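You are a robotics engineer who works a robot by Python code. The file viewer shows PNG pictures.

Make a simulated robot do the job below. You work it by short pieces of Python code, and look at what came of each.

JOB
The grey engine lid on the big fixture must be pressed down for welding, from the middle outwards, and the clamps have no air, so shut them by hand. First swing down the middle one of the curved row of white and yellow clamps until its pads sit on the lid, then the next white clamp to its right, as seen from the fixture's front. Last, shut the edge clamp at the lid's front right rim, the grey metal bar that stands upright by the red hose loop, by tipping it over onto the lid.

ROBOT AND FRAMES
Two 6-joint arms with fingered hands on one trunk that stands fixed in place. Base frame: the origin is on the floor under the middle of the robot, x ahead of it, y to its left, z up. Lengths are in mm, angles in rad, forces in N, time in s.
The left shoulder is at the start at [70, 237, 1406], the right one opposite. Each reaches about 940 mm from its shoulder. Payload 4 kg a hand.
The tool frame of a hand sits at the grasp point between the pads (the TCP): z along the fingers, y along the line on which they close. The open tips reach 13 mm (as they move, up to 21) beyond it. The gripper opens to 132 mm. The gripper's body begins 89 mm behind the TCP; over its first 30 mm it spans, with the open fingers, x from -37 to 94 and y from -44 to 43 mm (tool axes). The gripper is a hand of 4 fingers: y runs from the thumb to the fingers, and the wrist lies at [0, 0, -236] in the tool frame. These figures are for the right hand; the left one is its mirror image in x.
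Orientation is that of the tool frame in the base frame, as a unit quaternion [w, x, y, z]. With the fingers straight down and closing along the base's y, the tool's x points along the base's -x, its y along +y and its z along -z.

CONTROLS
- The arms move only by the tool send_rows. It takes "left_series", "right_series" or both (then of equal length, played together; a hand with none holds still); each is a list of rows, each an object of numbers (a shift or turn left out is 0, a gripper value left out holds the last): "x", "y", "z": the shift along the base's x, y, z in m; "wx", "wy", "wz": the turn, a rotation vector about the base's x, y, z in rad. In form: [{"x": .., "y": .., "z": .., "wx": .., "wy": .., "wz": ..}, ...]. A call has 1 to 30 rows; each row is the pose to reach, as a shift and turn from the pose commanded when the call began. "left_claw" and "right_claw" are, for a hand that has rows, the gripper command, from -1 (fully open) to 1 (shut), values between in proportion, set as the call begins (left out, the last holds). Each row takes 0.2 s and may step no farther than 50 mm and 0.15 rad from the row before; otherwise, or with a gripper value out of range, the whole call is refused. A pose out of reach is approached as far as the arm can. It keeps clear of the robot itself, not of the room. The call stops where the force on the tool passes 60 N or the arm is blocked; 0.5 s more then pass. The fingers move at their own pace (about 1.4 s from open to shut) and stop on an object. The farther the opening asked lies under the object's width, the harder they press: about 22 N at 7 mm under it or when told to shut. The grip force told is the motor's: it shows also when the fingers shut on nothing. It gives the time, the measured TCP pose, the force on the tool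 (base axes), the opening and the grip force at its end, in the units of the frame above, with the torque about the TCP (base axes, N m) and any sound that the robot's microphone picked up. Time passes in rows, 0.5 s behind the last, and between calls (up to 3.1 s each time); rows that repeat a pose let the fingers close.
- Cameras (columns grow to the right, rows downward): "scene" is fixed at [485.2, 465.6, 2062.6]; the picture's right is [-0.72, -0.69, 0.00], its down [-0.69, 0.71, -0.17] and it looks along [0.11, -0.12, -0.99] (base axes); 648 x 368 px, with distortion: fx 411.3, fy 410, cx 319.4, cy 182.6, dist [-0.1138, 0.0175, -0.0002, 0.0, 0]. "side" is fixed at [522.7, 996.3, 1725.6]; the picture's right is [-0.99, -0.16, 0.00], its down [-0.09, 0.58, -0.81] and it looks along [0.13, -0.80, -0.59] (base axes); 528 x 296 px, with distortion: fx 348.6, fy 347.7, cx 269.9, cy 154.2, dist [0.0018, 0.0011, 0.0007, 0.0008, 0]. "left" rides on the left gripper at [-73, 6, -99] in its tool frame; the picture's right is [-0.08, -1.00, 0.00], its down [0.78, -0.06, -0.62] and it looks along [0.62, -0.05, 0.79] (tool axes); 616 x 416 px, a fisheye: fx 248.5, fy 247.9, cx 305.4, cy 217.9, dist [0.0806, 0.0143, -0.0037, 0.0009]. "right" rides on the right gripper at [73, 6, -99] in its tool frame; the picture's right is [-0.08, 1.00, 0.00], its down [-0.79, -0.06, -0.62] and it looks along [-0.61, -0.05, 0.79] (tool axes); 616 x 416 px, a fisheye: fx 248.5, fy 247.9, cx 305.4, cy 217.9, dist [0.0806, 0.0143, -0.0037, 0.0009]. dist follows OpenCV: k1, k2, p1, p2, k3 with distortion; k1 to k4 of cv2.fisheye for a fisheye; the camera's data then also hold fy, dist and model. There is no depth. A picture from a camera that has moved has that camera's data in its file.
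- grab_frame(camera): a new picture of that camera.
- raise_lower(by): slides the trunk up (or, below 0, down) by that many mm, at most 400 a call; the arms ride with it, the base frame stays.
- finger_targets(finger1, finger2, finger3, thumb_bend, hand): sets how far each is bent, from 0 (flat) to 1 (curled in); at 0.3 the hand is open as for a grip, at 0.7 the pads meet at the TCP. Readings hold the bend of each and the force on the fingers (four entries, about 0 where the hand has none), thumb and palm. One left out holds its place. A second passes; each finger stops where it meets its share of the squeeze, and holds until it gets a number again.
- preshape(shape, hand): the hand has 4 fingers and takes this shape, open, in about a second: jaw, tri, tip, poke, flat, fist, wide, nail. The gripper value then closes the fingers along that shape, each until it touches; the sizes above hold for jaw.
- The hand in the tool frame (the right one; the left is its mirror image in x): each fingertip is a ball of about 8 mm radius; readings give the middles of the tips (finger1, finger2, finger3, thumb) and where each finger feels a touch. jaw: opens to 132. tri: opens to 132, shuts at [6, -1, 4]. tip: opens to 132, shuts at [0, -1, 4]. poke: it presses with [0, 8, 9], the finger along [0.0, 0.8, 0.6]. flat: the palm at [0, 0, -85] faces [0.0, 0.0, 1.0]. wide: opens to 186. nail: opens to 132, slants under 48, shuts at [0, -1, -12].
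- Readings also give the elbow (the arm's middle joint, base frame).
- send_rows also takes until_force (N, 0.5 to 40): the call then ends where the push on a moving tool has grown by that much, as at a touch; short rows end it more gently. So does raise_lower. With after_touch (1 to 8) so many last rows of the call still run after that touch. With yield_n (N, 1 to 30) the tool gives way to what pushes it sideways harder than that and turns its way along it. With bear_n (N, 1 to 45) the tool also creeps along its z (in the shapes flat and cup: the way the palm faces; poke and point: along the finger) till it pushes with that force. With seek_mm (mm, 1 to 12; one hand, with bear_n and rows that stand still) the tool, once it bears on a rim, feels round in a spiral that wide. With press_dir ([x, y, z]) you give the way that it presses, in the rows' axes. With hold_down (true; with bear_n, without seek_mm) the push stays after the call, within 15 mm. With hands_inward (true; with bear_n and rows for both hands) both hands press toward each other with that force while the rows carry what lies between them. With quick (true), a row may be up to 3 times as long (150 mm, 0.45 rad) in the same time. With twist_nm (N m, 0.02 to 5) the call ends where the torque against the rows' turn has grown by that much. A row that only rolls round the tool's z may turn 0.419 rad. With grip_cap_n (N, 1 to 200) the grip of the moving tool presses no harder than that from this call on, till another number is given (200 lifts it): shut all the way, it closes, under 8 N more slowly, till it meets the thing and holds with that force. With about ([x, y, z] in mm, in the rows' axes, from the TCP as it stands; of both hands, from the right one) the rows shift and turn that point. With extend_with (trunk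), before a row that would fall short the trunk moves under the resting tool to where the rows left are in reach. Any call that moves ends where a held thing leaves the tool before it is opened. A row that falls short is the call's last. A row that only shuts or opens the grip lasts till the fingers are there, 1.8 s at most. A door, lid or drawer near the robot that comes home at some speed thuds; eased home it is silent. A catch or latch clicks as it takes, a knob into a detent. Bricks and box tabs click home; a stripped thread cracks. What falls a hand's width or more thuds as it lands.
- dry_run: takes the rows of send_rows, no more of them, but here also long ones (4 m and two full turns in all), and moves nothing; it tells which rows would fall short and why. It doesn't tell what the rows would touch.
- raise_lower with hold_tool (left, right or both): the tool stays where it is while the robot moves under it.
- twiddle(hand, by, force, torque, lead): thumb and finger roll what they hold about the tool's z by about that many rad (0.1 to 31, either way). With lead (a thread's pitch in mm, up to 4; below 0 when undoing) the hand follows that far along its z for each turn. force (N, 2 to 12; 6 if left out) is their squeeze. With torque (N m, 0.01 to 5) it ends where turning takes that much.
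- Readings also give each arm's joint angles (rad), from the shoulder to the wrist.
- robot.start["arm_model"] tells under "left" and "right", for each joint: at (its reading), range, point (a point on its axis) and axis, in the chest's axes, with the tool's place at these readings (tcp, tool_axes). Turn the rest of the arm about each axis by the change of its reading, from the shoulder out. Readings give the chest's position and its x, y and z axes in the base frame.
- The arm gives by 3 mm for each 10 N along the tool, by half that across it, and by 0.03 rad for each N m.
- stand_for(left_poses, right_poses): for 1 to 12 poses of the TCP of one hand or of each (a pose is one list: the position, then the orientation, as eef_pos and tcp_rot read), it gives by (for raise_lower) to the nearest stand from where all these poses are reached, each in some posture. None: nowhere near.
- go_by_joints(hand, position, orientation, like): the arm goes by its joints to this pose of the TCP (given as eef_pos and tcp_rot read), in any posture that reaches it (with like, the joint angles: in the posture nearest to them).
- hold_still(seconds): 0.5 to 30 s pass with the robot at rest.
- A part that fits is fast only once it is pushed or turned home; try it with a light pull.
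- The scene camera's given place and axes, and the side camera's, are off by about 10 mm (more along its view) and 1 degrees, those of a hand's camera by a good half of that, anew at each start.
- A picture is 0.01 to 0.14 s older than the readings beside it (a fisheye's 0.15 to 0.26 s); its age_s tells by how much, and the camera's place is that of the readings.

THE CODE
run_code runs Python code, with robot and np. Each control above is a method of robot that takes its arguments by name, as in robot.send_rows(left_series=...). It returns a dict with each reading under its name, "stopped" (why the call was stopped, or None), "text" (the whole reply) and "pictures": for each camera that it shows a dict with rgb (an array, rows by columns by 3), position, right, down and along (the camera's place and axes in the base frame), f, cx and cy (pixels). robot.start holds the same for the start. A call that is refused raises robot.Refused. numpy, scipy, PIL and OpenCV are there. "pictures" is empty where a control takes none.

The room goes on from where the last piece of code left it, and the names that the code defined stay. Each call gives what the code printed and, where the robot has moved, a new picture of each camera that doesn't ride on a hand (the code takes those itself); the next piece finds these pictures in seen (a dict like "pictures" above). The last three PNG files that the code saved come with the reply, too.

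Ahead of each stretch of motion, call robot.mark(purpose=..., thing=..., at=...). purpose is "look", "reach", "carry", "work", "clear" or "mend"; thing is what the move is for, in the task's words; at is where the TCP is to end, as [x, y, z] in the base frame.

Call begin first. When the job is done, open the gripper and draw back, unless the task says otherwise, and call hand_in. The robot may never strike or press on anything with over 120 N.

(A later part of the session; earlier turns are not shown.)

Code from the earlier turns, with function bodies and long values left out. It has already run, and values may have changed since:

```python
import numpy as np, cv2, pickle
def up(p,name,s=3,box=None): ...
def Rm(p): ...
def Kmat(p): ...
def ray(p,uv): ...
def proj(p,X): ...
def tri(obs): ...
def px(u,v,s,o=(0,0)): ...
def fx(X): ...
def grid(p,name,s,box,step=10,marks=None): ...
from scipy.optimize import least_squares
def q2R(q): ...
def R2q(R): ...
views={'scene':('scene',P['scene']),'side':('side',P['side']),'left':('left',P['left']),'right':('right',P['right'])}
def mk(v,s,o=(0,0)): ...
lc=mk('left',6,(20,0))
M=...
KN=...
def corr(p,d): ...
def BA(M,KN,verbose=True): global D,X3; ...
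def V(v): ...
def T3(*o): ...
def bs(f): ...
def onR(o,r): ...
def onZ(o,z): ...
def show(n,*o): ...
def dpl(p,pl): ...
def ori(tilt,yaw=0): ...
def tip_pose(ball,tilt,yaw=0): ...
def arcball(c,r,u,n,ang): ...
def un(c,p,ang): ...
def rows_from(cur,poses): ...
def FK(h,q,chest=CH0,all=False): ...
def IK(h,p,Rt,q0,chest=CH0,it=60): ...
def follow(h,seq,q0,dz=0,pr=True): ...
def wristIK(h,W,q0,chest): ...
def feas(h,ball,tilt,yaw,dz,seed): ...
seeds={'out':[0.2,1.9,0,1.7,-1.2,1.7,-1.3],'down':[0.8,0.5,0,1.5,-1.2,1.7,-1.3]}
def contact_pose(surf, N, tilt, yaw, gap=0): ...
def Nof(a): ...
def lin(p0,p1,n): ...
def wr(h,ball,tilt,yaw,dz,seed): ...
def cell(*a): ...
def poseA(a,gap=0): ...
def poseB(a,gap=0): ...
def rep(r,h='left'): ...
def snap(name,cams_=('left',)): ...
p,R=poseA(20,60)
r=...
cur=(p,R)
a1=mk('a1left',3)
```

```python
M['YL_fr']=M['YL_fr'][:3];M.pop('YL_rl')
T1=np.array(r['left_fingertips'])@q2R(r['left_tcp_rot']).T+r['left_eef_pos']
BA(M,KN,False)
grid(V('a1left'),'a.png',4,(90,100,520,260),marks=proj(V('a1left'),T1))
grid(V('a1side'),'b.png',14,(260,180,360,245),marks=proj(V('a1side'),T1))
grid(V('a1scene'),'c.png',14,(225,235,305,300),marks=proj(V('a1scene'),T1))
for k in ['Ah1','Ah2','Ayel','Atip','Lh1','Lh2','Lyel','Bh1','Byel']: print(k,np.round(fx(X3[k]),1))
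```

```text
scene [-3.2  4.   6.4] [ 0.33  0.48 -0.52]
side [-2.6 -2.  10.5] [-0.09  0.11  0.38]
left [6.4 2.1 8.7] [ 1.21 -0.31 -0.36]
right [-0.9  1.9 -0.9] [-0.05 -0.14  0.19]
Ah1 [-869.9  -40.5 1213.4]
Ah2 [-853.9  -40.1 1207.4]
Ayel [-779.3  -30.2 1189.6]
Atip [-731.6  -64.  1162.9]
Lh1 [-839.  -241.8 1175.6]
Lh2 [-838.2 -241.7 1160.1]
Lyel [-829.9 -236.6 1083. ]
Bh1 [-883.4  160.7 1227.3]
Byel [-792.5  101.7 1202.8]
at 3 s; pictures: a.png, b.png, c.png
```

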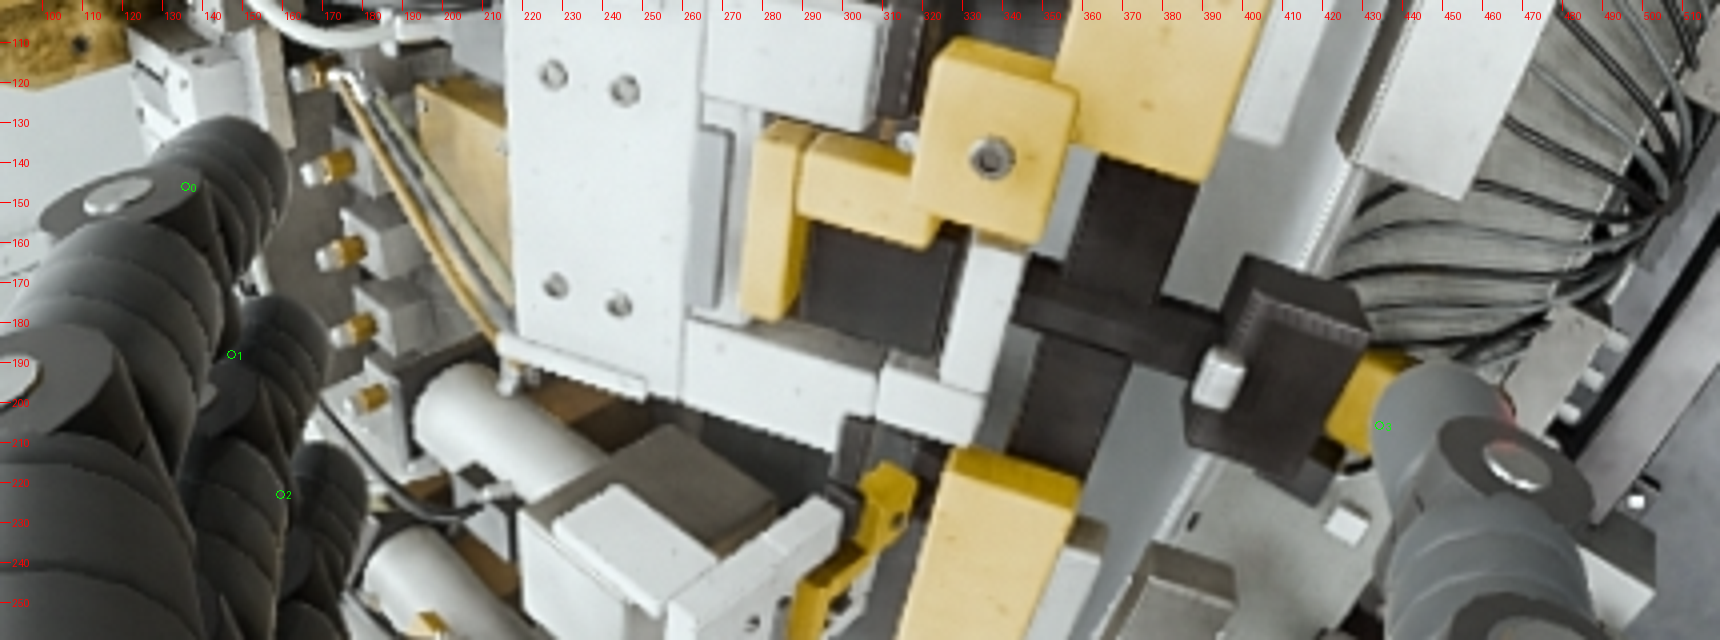

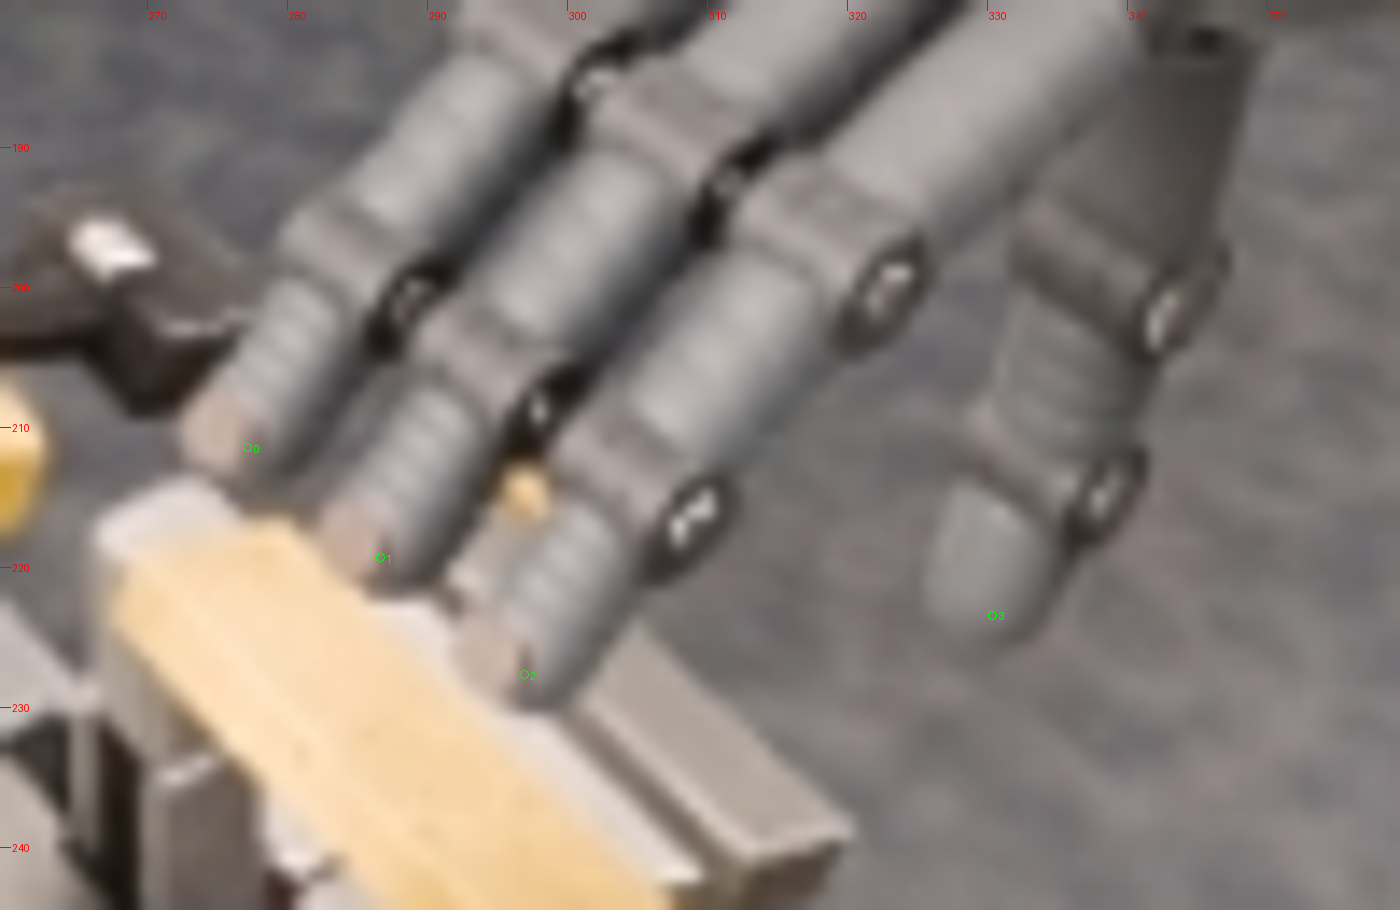

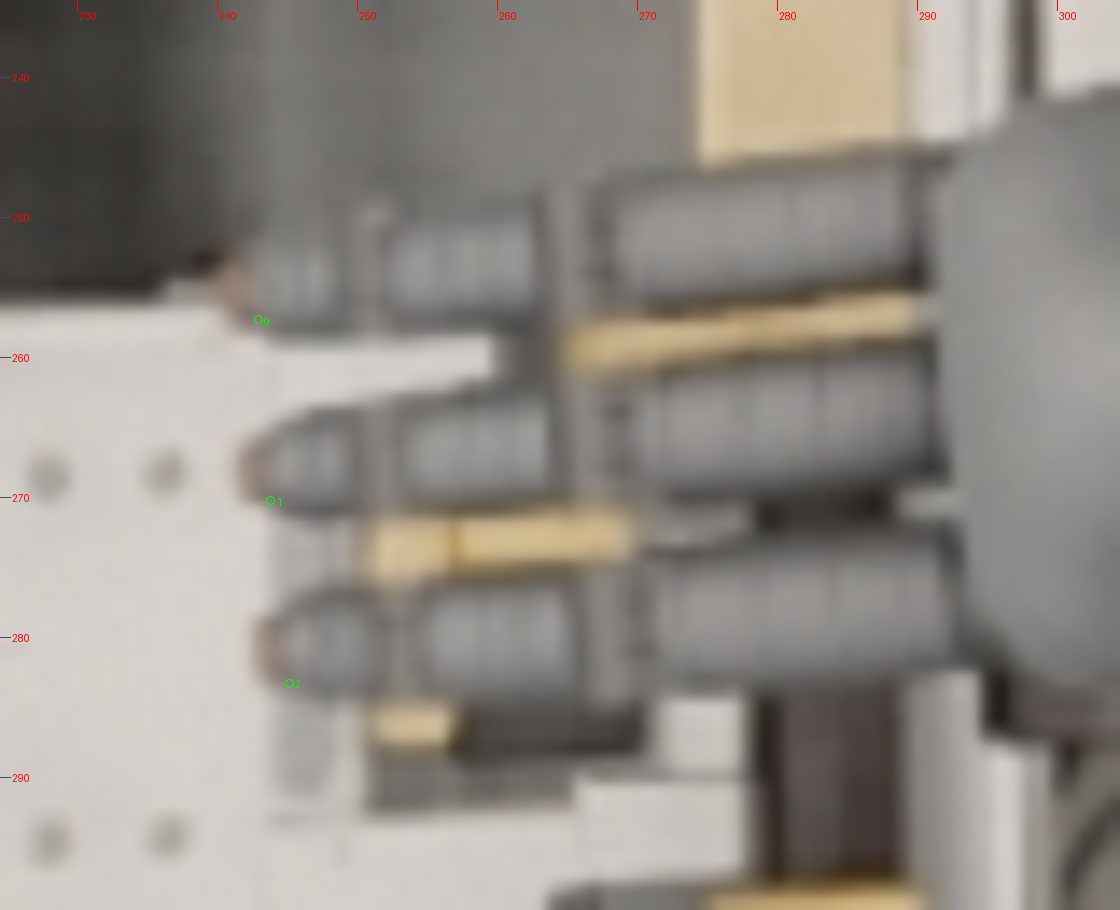

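```python
KN2=KN+[('a1left',(147,144),T1[0]),('a1left',(158.5,187),T1[1]),('a1left',(169,222),T1[2]),('a1left',(447,205),T1[3]),
('a1side',(277,211),T1[0]),('a1side',(286.7,219),T1[1]),('a1side',(297,227),T1[2]),('a1side',(329.7,222.3),T1[3]),
('a1scene',(244,254.8),T1[0]),('a1scene',(245.3,267.7),T1[1]),('a1scene',(246.3,280.5),T1[2])]
BA(M,KN2)
for v in ['left','a1left']:
    print({k:x for k,x in views[v][1].items() if k!='rgb'})
```

```text
scene [-3.6  5.8  0.6] [ 0.31  0.6  -0.77]
side [-5.5 -7.3  4.4] [ 0.32 -0.03  0.17]
left [1.7 3.4 7. ] [ 1.16 -0.14 -0.63]
right [-0.8  1.9 -1. ] [ 0.01 -0.07  0.1 ]
Bh1 [-886.  160. 1230.] [[-0.1, -0.1], [0.1, 0.0]]
Bh2 [-870.  160. 1223.] [[0.1, 0.1], [-0.1, -0.0]]
Bh3 [-886.  107. 1228.] [[-0.1, -0.1], [0.1, 0.0]]
Bh4 [-870.  108. 1222.] [[-0.0, -0.0], [0.0, 0.0]]
Ah1 [-874.  -42. 1217.] [[-0.3, -0.4], [-0.4, -0.2], [0.2, 0.3]]
Ah2 [-858.  -41. 1210.] [[-0.4, -0.3], [-0.4, -0.2], [0.2, 0.3]]
Ah3 [-874.  -94. 1218.] [[-0.6, -0.3], [-0.3, -0.2], [0.3, 0.4]]
Ah4 [-858.  -94. 1211.] [[-0.6, -0.1], [-0.2, -0.2], [0.3, 0.3]]
Byel [-796.  100. 1205.] [[0.1, 0.1], [-0.1, -0.0]]
Btip [-738.  138. 1173.] [[0.0, 0.0], [-0.1, -0.0]]
Ayel [-783.  -32. 1192.] [[0.1, -0.2], [-0.0, 0.1], [-0.1, 0.0]]
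Atip [-735.  -67. 1164.] [[0.0, 0.2], [0.5, 0.3], [-0.4, -0.1]]
AtipFR [-713.  -48. 1150.] [[-0.2, -0.3], [0.1, 0.4], [0.3, -0.1], [-0.1, 0.2]]
AtipFL [-713.  -86. 1151.] [[-0.0, -0.0], [-0.0, 0.0]]
BtipFL [-716.  119. 1160.] [[0.0, 0.0], [-0.0, -0.0]]
YL_rr [-781. -108. 1178.] [[0.3, 0.6], [0.1, -0.3]]
YL_fr [-750. -108. 1176.] [[-0.3, 0.0], [0.1, 0.1], [0.0, -0.0]]
YL_fl [-748. -210. 1178.] [[0.2, 0.0], [0.2, 0.2], [-0.3, -0.2]]
YR_fr [-752.   72. 1174.] [[0.3, 0.3], [-0.4, -0.1]]
YR_fl [-750.  -27. 1175.] [[0.3, -0.0], [0.7, 0.1], [-0.2, -0.2]]
WL_fr [-709. -118. 1165.] [[0.1, -0.1], [-0.1, -0.0]]
WR_fl [-709.  -14. 1158.] [[0.7, -0.1], [0.4, -0.0], [-0.2, -0.2]]
boltL [-864. -222. 1048.] [[0.2, 0.2], [-0.0, -0.1]]
boltR [-869.   91. 1050.] [[-0.1, -0.1], [0.1, 0.0]]
scrL [-934. -226. 1080.] [[-0.1, -0.2], [-0.0, 0.2]]
scrR [-938.   83. 1082.] [[-0.1, -0.1], [0.1, 0.0]]
brk [-906. -240. 1049.] [[0.1, 0.1], [-0.0, -0.1]]
sl1 [-505.  546.  477.] [[0.0, 0.0], [0.0, 0.0]]
sl2 [-423.  546.  478.] [[-0.0, -0.0], [-0.0, -0.0]]
sl3 [-341.  549.  475.] [[0.1, 0.1], [0.0, 0.1]]
ph1 [-684.  673.  826.] [[-0.0, -0.1], [0.0, -0.1]]
ph2 [-683.  602.  828.] [[0.0, 0.0], [-0.0, 0.0]]
pcorner [-605.  782.  758.] [[-0.0, -0.0], [0.0, -0.0]]
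brass [-779.  600.  922.] [[0.1, 0.2], [-0.1, 0.2]]
cable [-715.  283.  826.] [[-0.3, -0.2], [-0.0, -0.3]]
sq [-681.  157.  838.] [[-0.0, -0.0], [-0.0, -0.0]]
bartop [-671.  399. 1151.] [[0.2, 0.2], [-0.1, 0.0], [-0.0, 0.1]]
plscr [-737.  425. 1034.] [[0.0, 0.0], [-0.1, -0.0]]
Lh1 [-842. -242. 1181.] [[-0.2, -0.2], [0.3, 0.2]]
Lh2 [-841. -242. 1165.] [[-0.3, -0.3], [0.5, 0.3]]
Lh3 [-841. -291. 1185.] [[-0.4, -0.4], [0.6, 0.4]]
Lh4 [-840. -291. 1170.] [[-0.2, -0.2], [0.3, 0.2]]
Lyel [-833. -238. 1087.] [[-0.7, -0.9], [1.3, 0.6]]
side [-0.3 -0.4]
side [-0.2 -0.1]
side [-0.5 -0.4]
side [-0.1 -0. ]
side [-0.2 -0.2]
side [-0.5 -0.1]
scene [-0.2  0.4]
scene [-0.6  0. ]
scene [-0.7  0. ]
a1left [-0.2  0.5]
a1left [-1.1 -0.5]
a1left [-0.  -0.5]
a1left [-5.8 -1.8]
a1side [1.2 0.5]
a1side [0.9 0.2]
a1side [0.8 0.5]
a1side [0.9 0.4]
a1scene [1.  1.4]
a1scene [0.6 1.3]
a1scene [1.  1.4]
{'position': array([ 478.1,  535.7, 1450.7]), 'right': array([ 0.0773, -0.997 , -0.001 ]), 'down': array([-0.7846, -0.0615,  0.6169]), 'along': array([-0.6152, -0.047 , -0.787 ]), 'f': 248.5, 'cx': 305.4, 'cy': 217.9, 'fy': 247.9, 'dist': array([ 0.0806,  0.0143, -0.0037,  0.0009]), 'model': 'fisheye', 'age_s': 0.252}
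{'position': array([ 542. ,  460.3, 1345.5]), 'right': array([-0.4481, -0.6505, -0.6132]), 'down': array([-0.8752,  0.1791,  0.4494]), 'along': array([-0.1824,  0.7381, -0.6496]), 'f': 248.5, 'cx': 305.4, 'cy': 217.9, 'fy': 247.9, 'dist': array([ 0.0806,  0.0143, -0.0037,  0.0009]), 'model': 'fisheye', 'age_s': 0.234}
at 3 s; pictures: none, as the robot has not moved
```

```python
def go(poses,**kw):
    global cur,r
    r=robot.send_rows(left_series=rows_from(cur,poses),**kw)
    if r['stopped'] is None: cur=poses[-1]
    else: cur=(np.array(r['left_eef_pos']),q2R(r['left_tcp_rot']))
    rep(r);return r
cA=np.array([-888,1163.]);uA,nA=un(cA,(-783,1192),20)
def poseA(a,gap=0): s=(a-20)/70;return contact_pose(arcball(cA,-32,uA,nA,a),Nof(a),38+11*s,6-18*s,gap)
go([poseA(20,g) for g in (56,49,41,33,25,17,10,5)],left_claw=1.0)
robot.mark(purpose='work',thing='middle white and yellow clamp: swing it down onto the lid',at=[float(v) for v in poseA(90)[0]])
go([poseA(20,0)]+[poseA(a) for a in np.arange(22.5,56,2.5)],until_force=30)
snap('a2',('left','side','scene'))
up(views['a2left'][1],'a.png',3)
grid(V('a2side'),'b.png',9,(160,160,370,296))
grid(V('a2scene'),'c.png',7,(180,150,340,368))
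```

```text
stopped None t 4.7 tcp [-776.7  -32.4 1210.2] F [-0.   0.3 -0.6] q [0.284, 1.079, 0.0, 2.007, -2.555, 1.777, -2.065] chest [1.7, -0.3, 1406.6]
    left_force: [0.2, -0.2, -0.6]
    left_ft_torque: [-0.04, -0.02, 0.05]
    left_grip_width: 89.0
    left_grasp_force: 0.1
    left_bend: [0.45, 0.45, 0.45, 0.42]
    left_finger forces: [0.1, 0.1, 0.1, 0.1, 0.0, 0.0]
    left_fingertips: [[-23.5, 49.4, 4.6], [0.6, 49.4, 5.1], [23.3, 49.6, 5.0], [0.4, -56.5, 4.3]]
    left joints allow a turn about the tool's z of: [0.873, -5.061]
stopped None t 8.4 tcp [-775.4  -31.7 1136.6] F [ 0.  -0.1  0.2] q [-0.082, 1.262, 0.0, 2.049, -2.588, 1.347, -1.915] chest [0.4, -0.2, 1405.6]
    left_force: [-0.1, 0.1, 0.2]
    left_ft_torque: [0.02, 0.0, -0.01]
    left_grip_width: 31.0
    left_grasp_force: 19.0
    left_bend: [0.71, 0.59, 0.71, 0.54]
    left_finger forces: [0.0, 0.5, 0.0, 0.1, 0.0, 0.1]
    left_fingertips: [[-22.8, 3.8, 6.4], [0.0, 25.9, 5.0], [22.7, 4.7, 5.0], [-0.2, -38.1, 3.7]]
    left_touch: [-, [5.2, 26.5, 15.6], -, -]
    left joints allow a turn about the tool's z of: [1.047, -4.887]
at 9 s; pictures: scene, side, a.png, b.png, c.png
```

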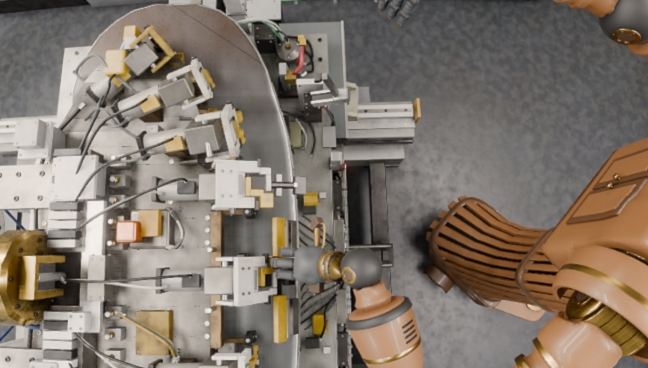

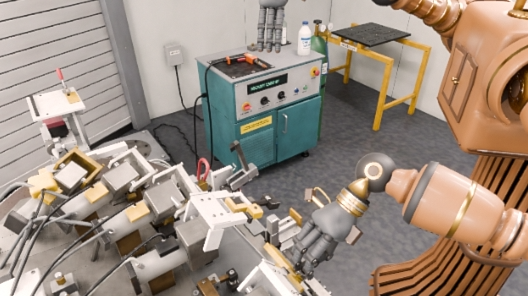

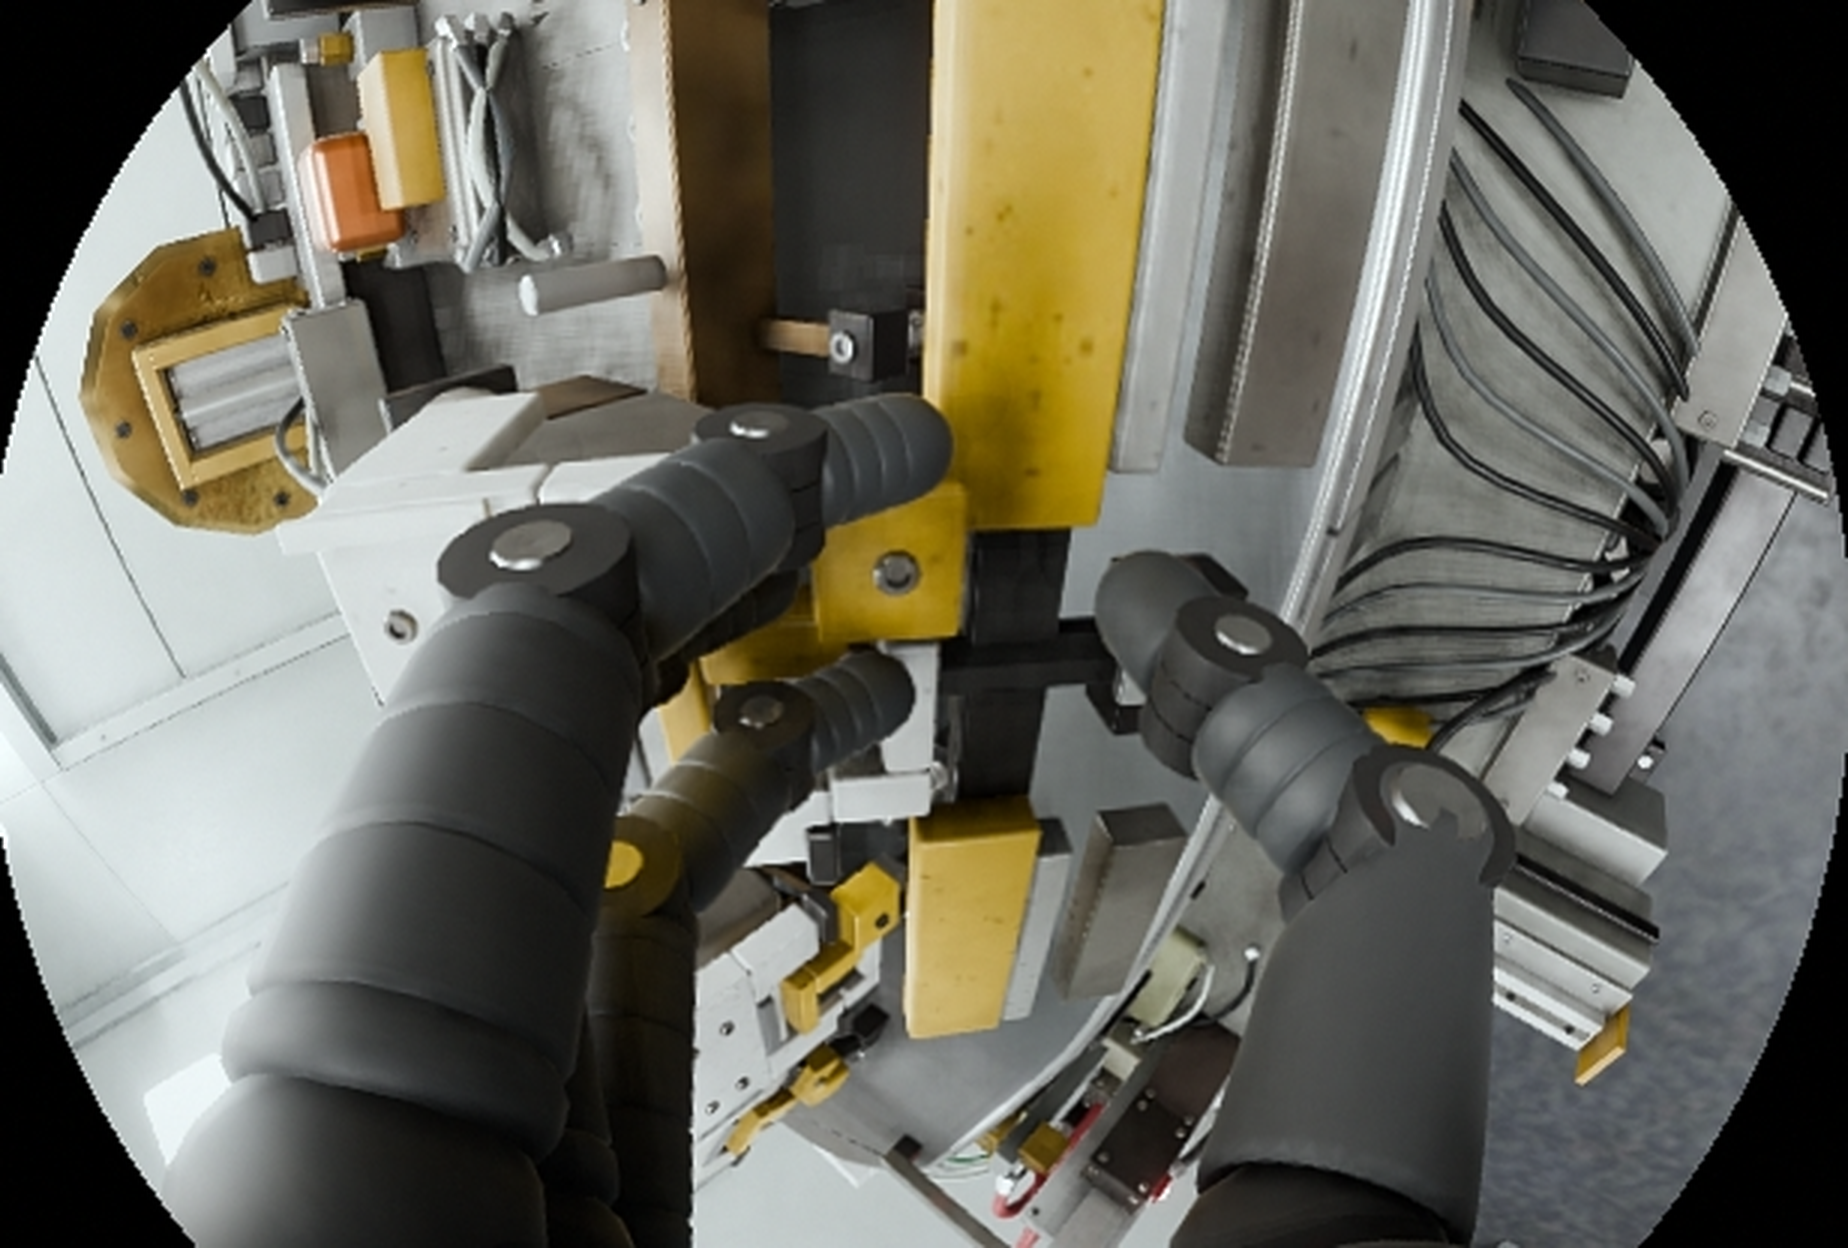

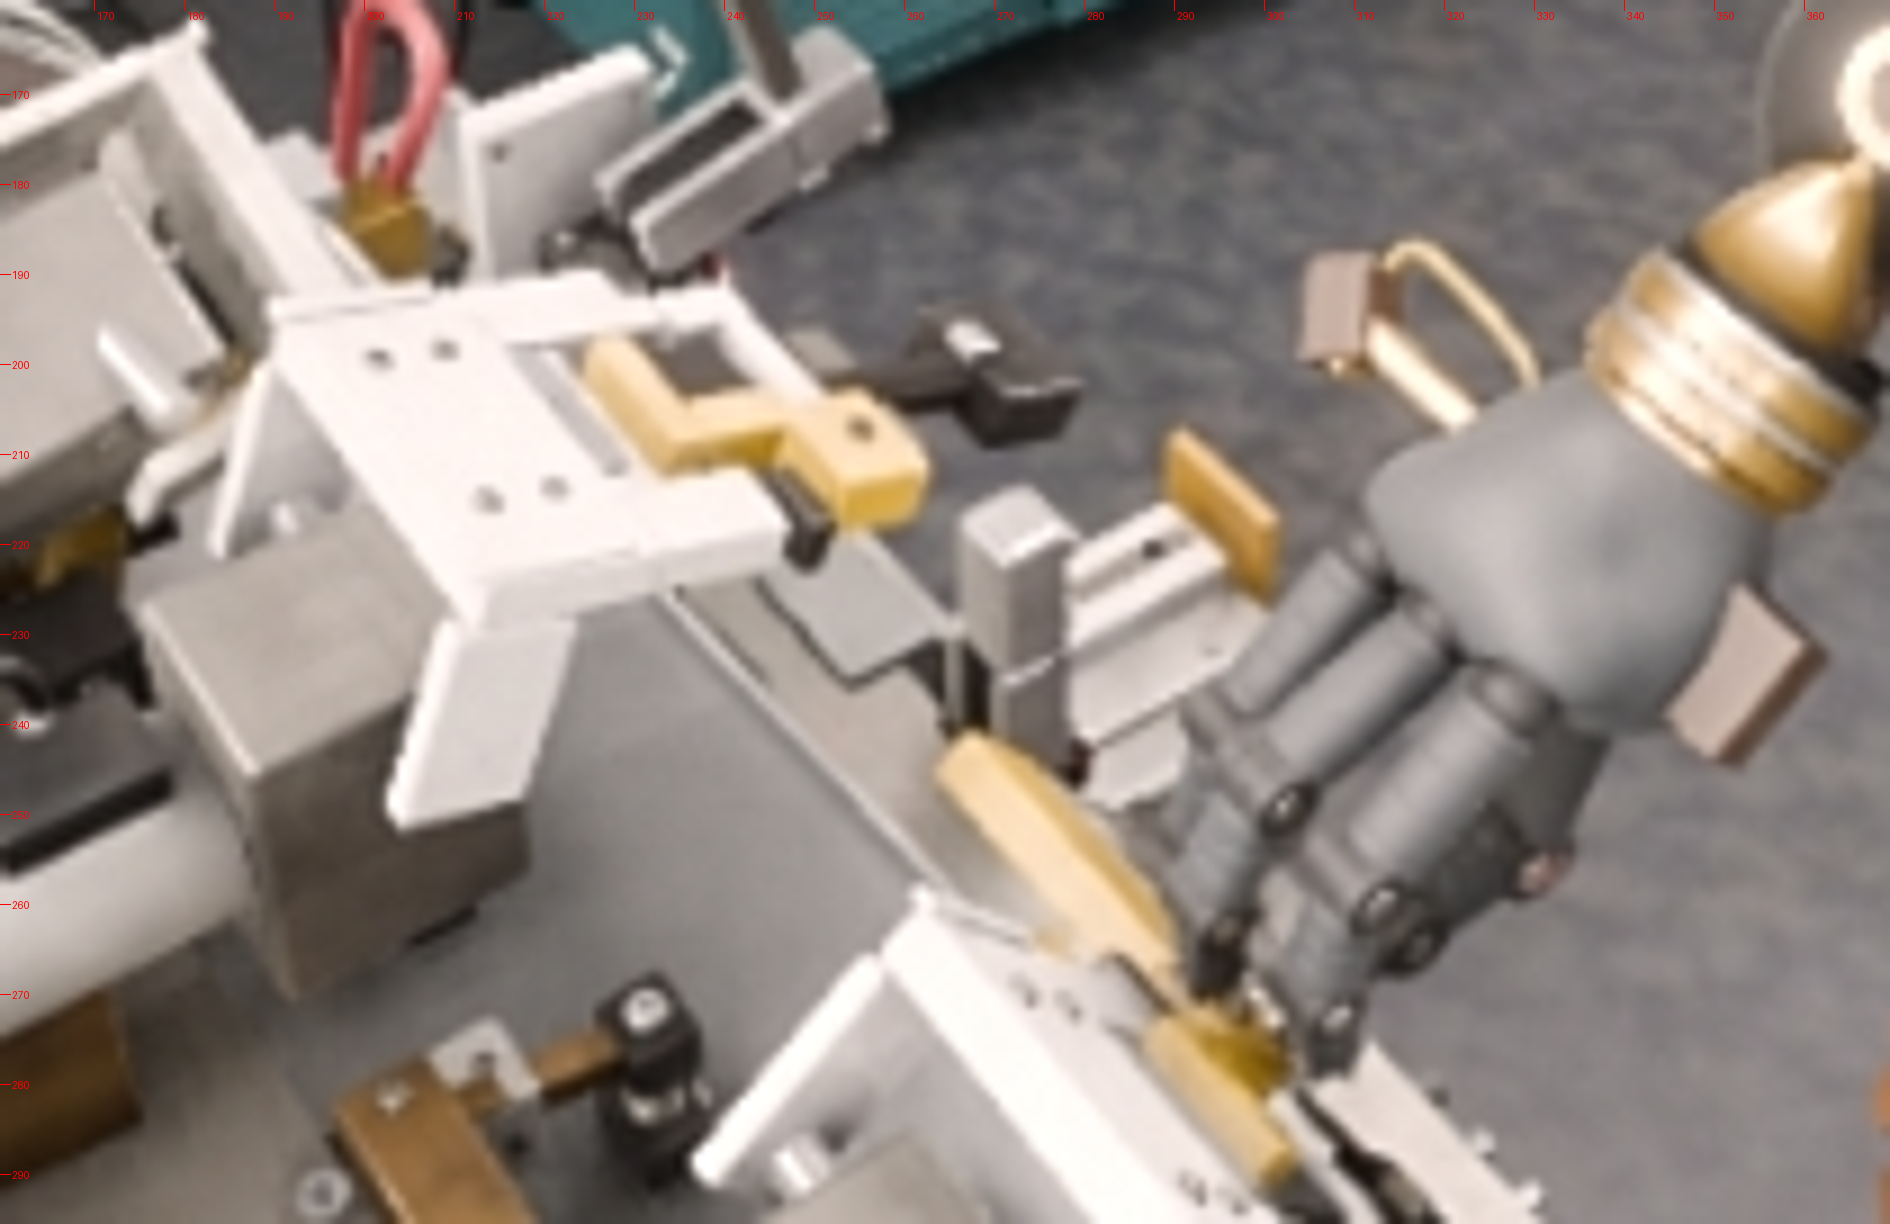

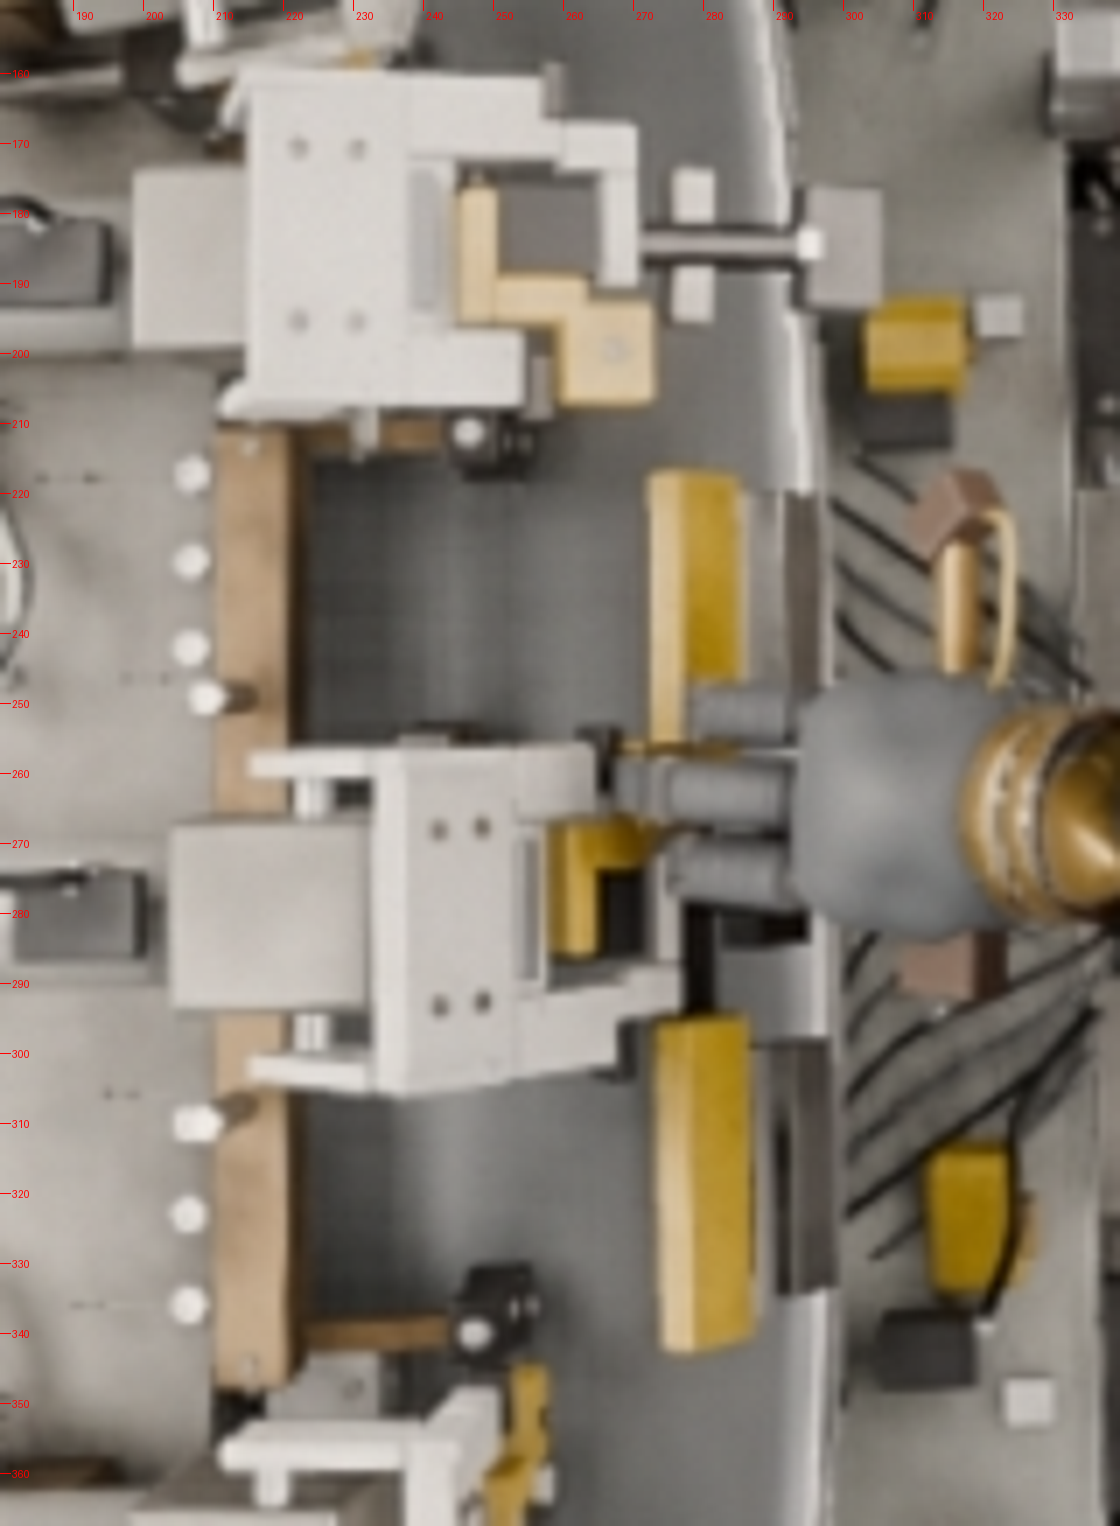

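```python
s2=mk('a2scene',7,(180,150));d2=mk('a2side',9,(160,160));l2=mk('a2left',3)
show('shaft',s2(313,797),d2(800,1170))
def rotR(X,c,deg):
    f=fx(X);a=np.radians(deg);d=np.array([f[0]-c[0],f[2]-c[1]])
    return bs([c[0]+d[0]*np.cos(a)+d[1]*np.sin(a),f[1],c[1]-d[0]*np.sin(a)+d[1]*np.cos(a)])
obs=[('Ah1',s2(439,830)),('Ah2',s2(482,827)),('Ah3',s2(440,1005)),('Ah4',s2(483,1002)),('Ah1',d2(1027,993)),('Ah2',d2(1070,1003)),('Ah3',d2(1195,1190)),('Ayel',l2(897,572)),('YR_fl',l2(1097,527)),('WR_fl',l2(1312,466)),('YL_fl',l2(997,1028)),('YL_fl',s2(752,1347)),('YR_fr',s2(740,473))]
f=lambda x:np.concatenate([proj(V(o[0]),rotR(X3[k],x[:2],x[2]))[0]-o[1] for k,o in obs])
s=least_squares(f,[-888,1163,35],loss='soft_l1');print(s.x,np.round(f(s.x),1))
```

```text
shaft [-895.  -33. 1165.] [[-0.4, -0.4], [0.7, 0.2]]
[-894.80595764 1160.85600534   30.93417156] [-0.3 -0.3 -0.3 -0.3 -0.4  0.2 -0.2  0.1 -0.1 -0.8 -0.3 -0.3 -0.2 -0.9
 -1.1  0.2 -0.  -0.2  2.3 -1.2  0.5 -1.7  1.7 -2.   0.6 -0.2]
at 9 s; pictures: none, as the robot has not moved
```

```python
cA=np.array([-895,1161.]);uA,nA=un(cA,(-783,1192),20);print(uA,nA)
def poseA(a,gap=0): s=(a-24)/70;return contact_pose(arcball(cA,-32,uA,nA,a),Nof(a),38+12*s+0.9,6-18*s-2,gap)
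print(np.round(fx(cur[0]),1),[np.round(fx(poseA(a)[0]),1) for a in (51,53,55,57)])
ps=[poseA(a) for a in np.arange(55,96,2.0)]
follow('left',ps[::5],r['left_joint angles'])
go(ps,until_force=18)
snap('a3',('left','side','scene'))
up(views['a3left'][1],'a.png',3)
grid(V('a3side'),'b.png',9,(160,160,370,296))
grid(V('a3scene'),'c.png',7,(180,150,340,368))
```

```text
94.642949084926 67.43672729683806
[-774.6  -32.1 1136.4] [array([-773.2,  -32.1, 1139.9]), array([-773.9,  -32.1, 1135.9]), array([-774.7,  -32.2, 1131.9]), array([-775.7,  -32.2, 1127.9])]
[-775.  -32. 1132.] [-0.12  1.29  2.05 -2.6   1.3  -1.88] 0.0 elbow [-468. -356. 1304.]
[-781.  -32. 1112.] [-0.18  1.28  2.03 -2.66  1.21 -1.89] 0.0 elbow [-463. -360. 1300.]
[-791.  -32. 1094.] [-0.21  1.24  1.99 -2.72  1.12 -1.93] 0.0 elbow [-456. -360. 1286.]
[-803.  -33. 1077.] [-0.21  1.19  1.93 -2.77  1.03 -2.  ] 0.0 elbow [-448. -359. 1268.]
[-819.  -33. 1063.] [-0.2   1.13  1.86 -2.79  0.93 -2.08] 0.0 elbow [-441. -354. 1251.]
stopped None t 14.4 tcp [-813.1  -33.4 1065.9] F [12.3 -0.9  3.9] q [-0.208, 1.138, 0.0, 1.869, -2.8, 0.93, -2.061] chest [-2.7, -1.4, 1406.9]
    left_force: [-9.5, -7.9, 3.9]
    left_ft_torque: [0.13, -0.09, 0.04]
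    left_grip_width: 0.0
    left_grasp_force: 22.2
    left_bend: [0.77, 0.7, 0.77, 0.72]
    left_finger forces: [0.0, 0.1, 0.0, 0.0, 0.1, 0.0]
    left_fingertips: [[-23.2, -7.2, -0.5], [-0.6, 7.9, 5.1], [23.1, -6.5, -0.4], [-0.1, -1.6, 0.9]]
    left joints allow a turn about the tool's z of: [0.873, -5.061]
    heard: click
at 14 s; pictures: scene, side, a.png, b.png, c.png
```

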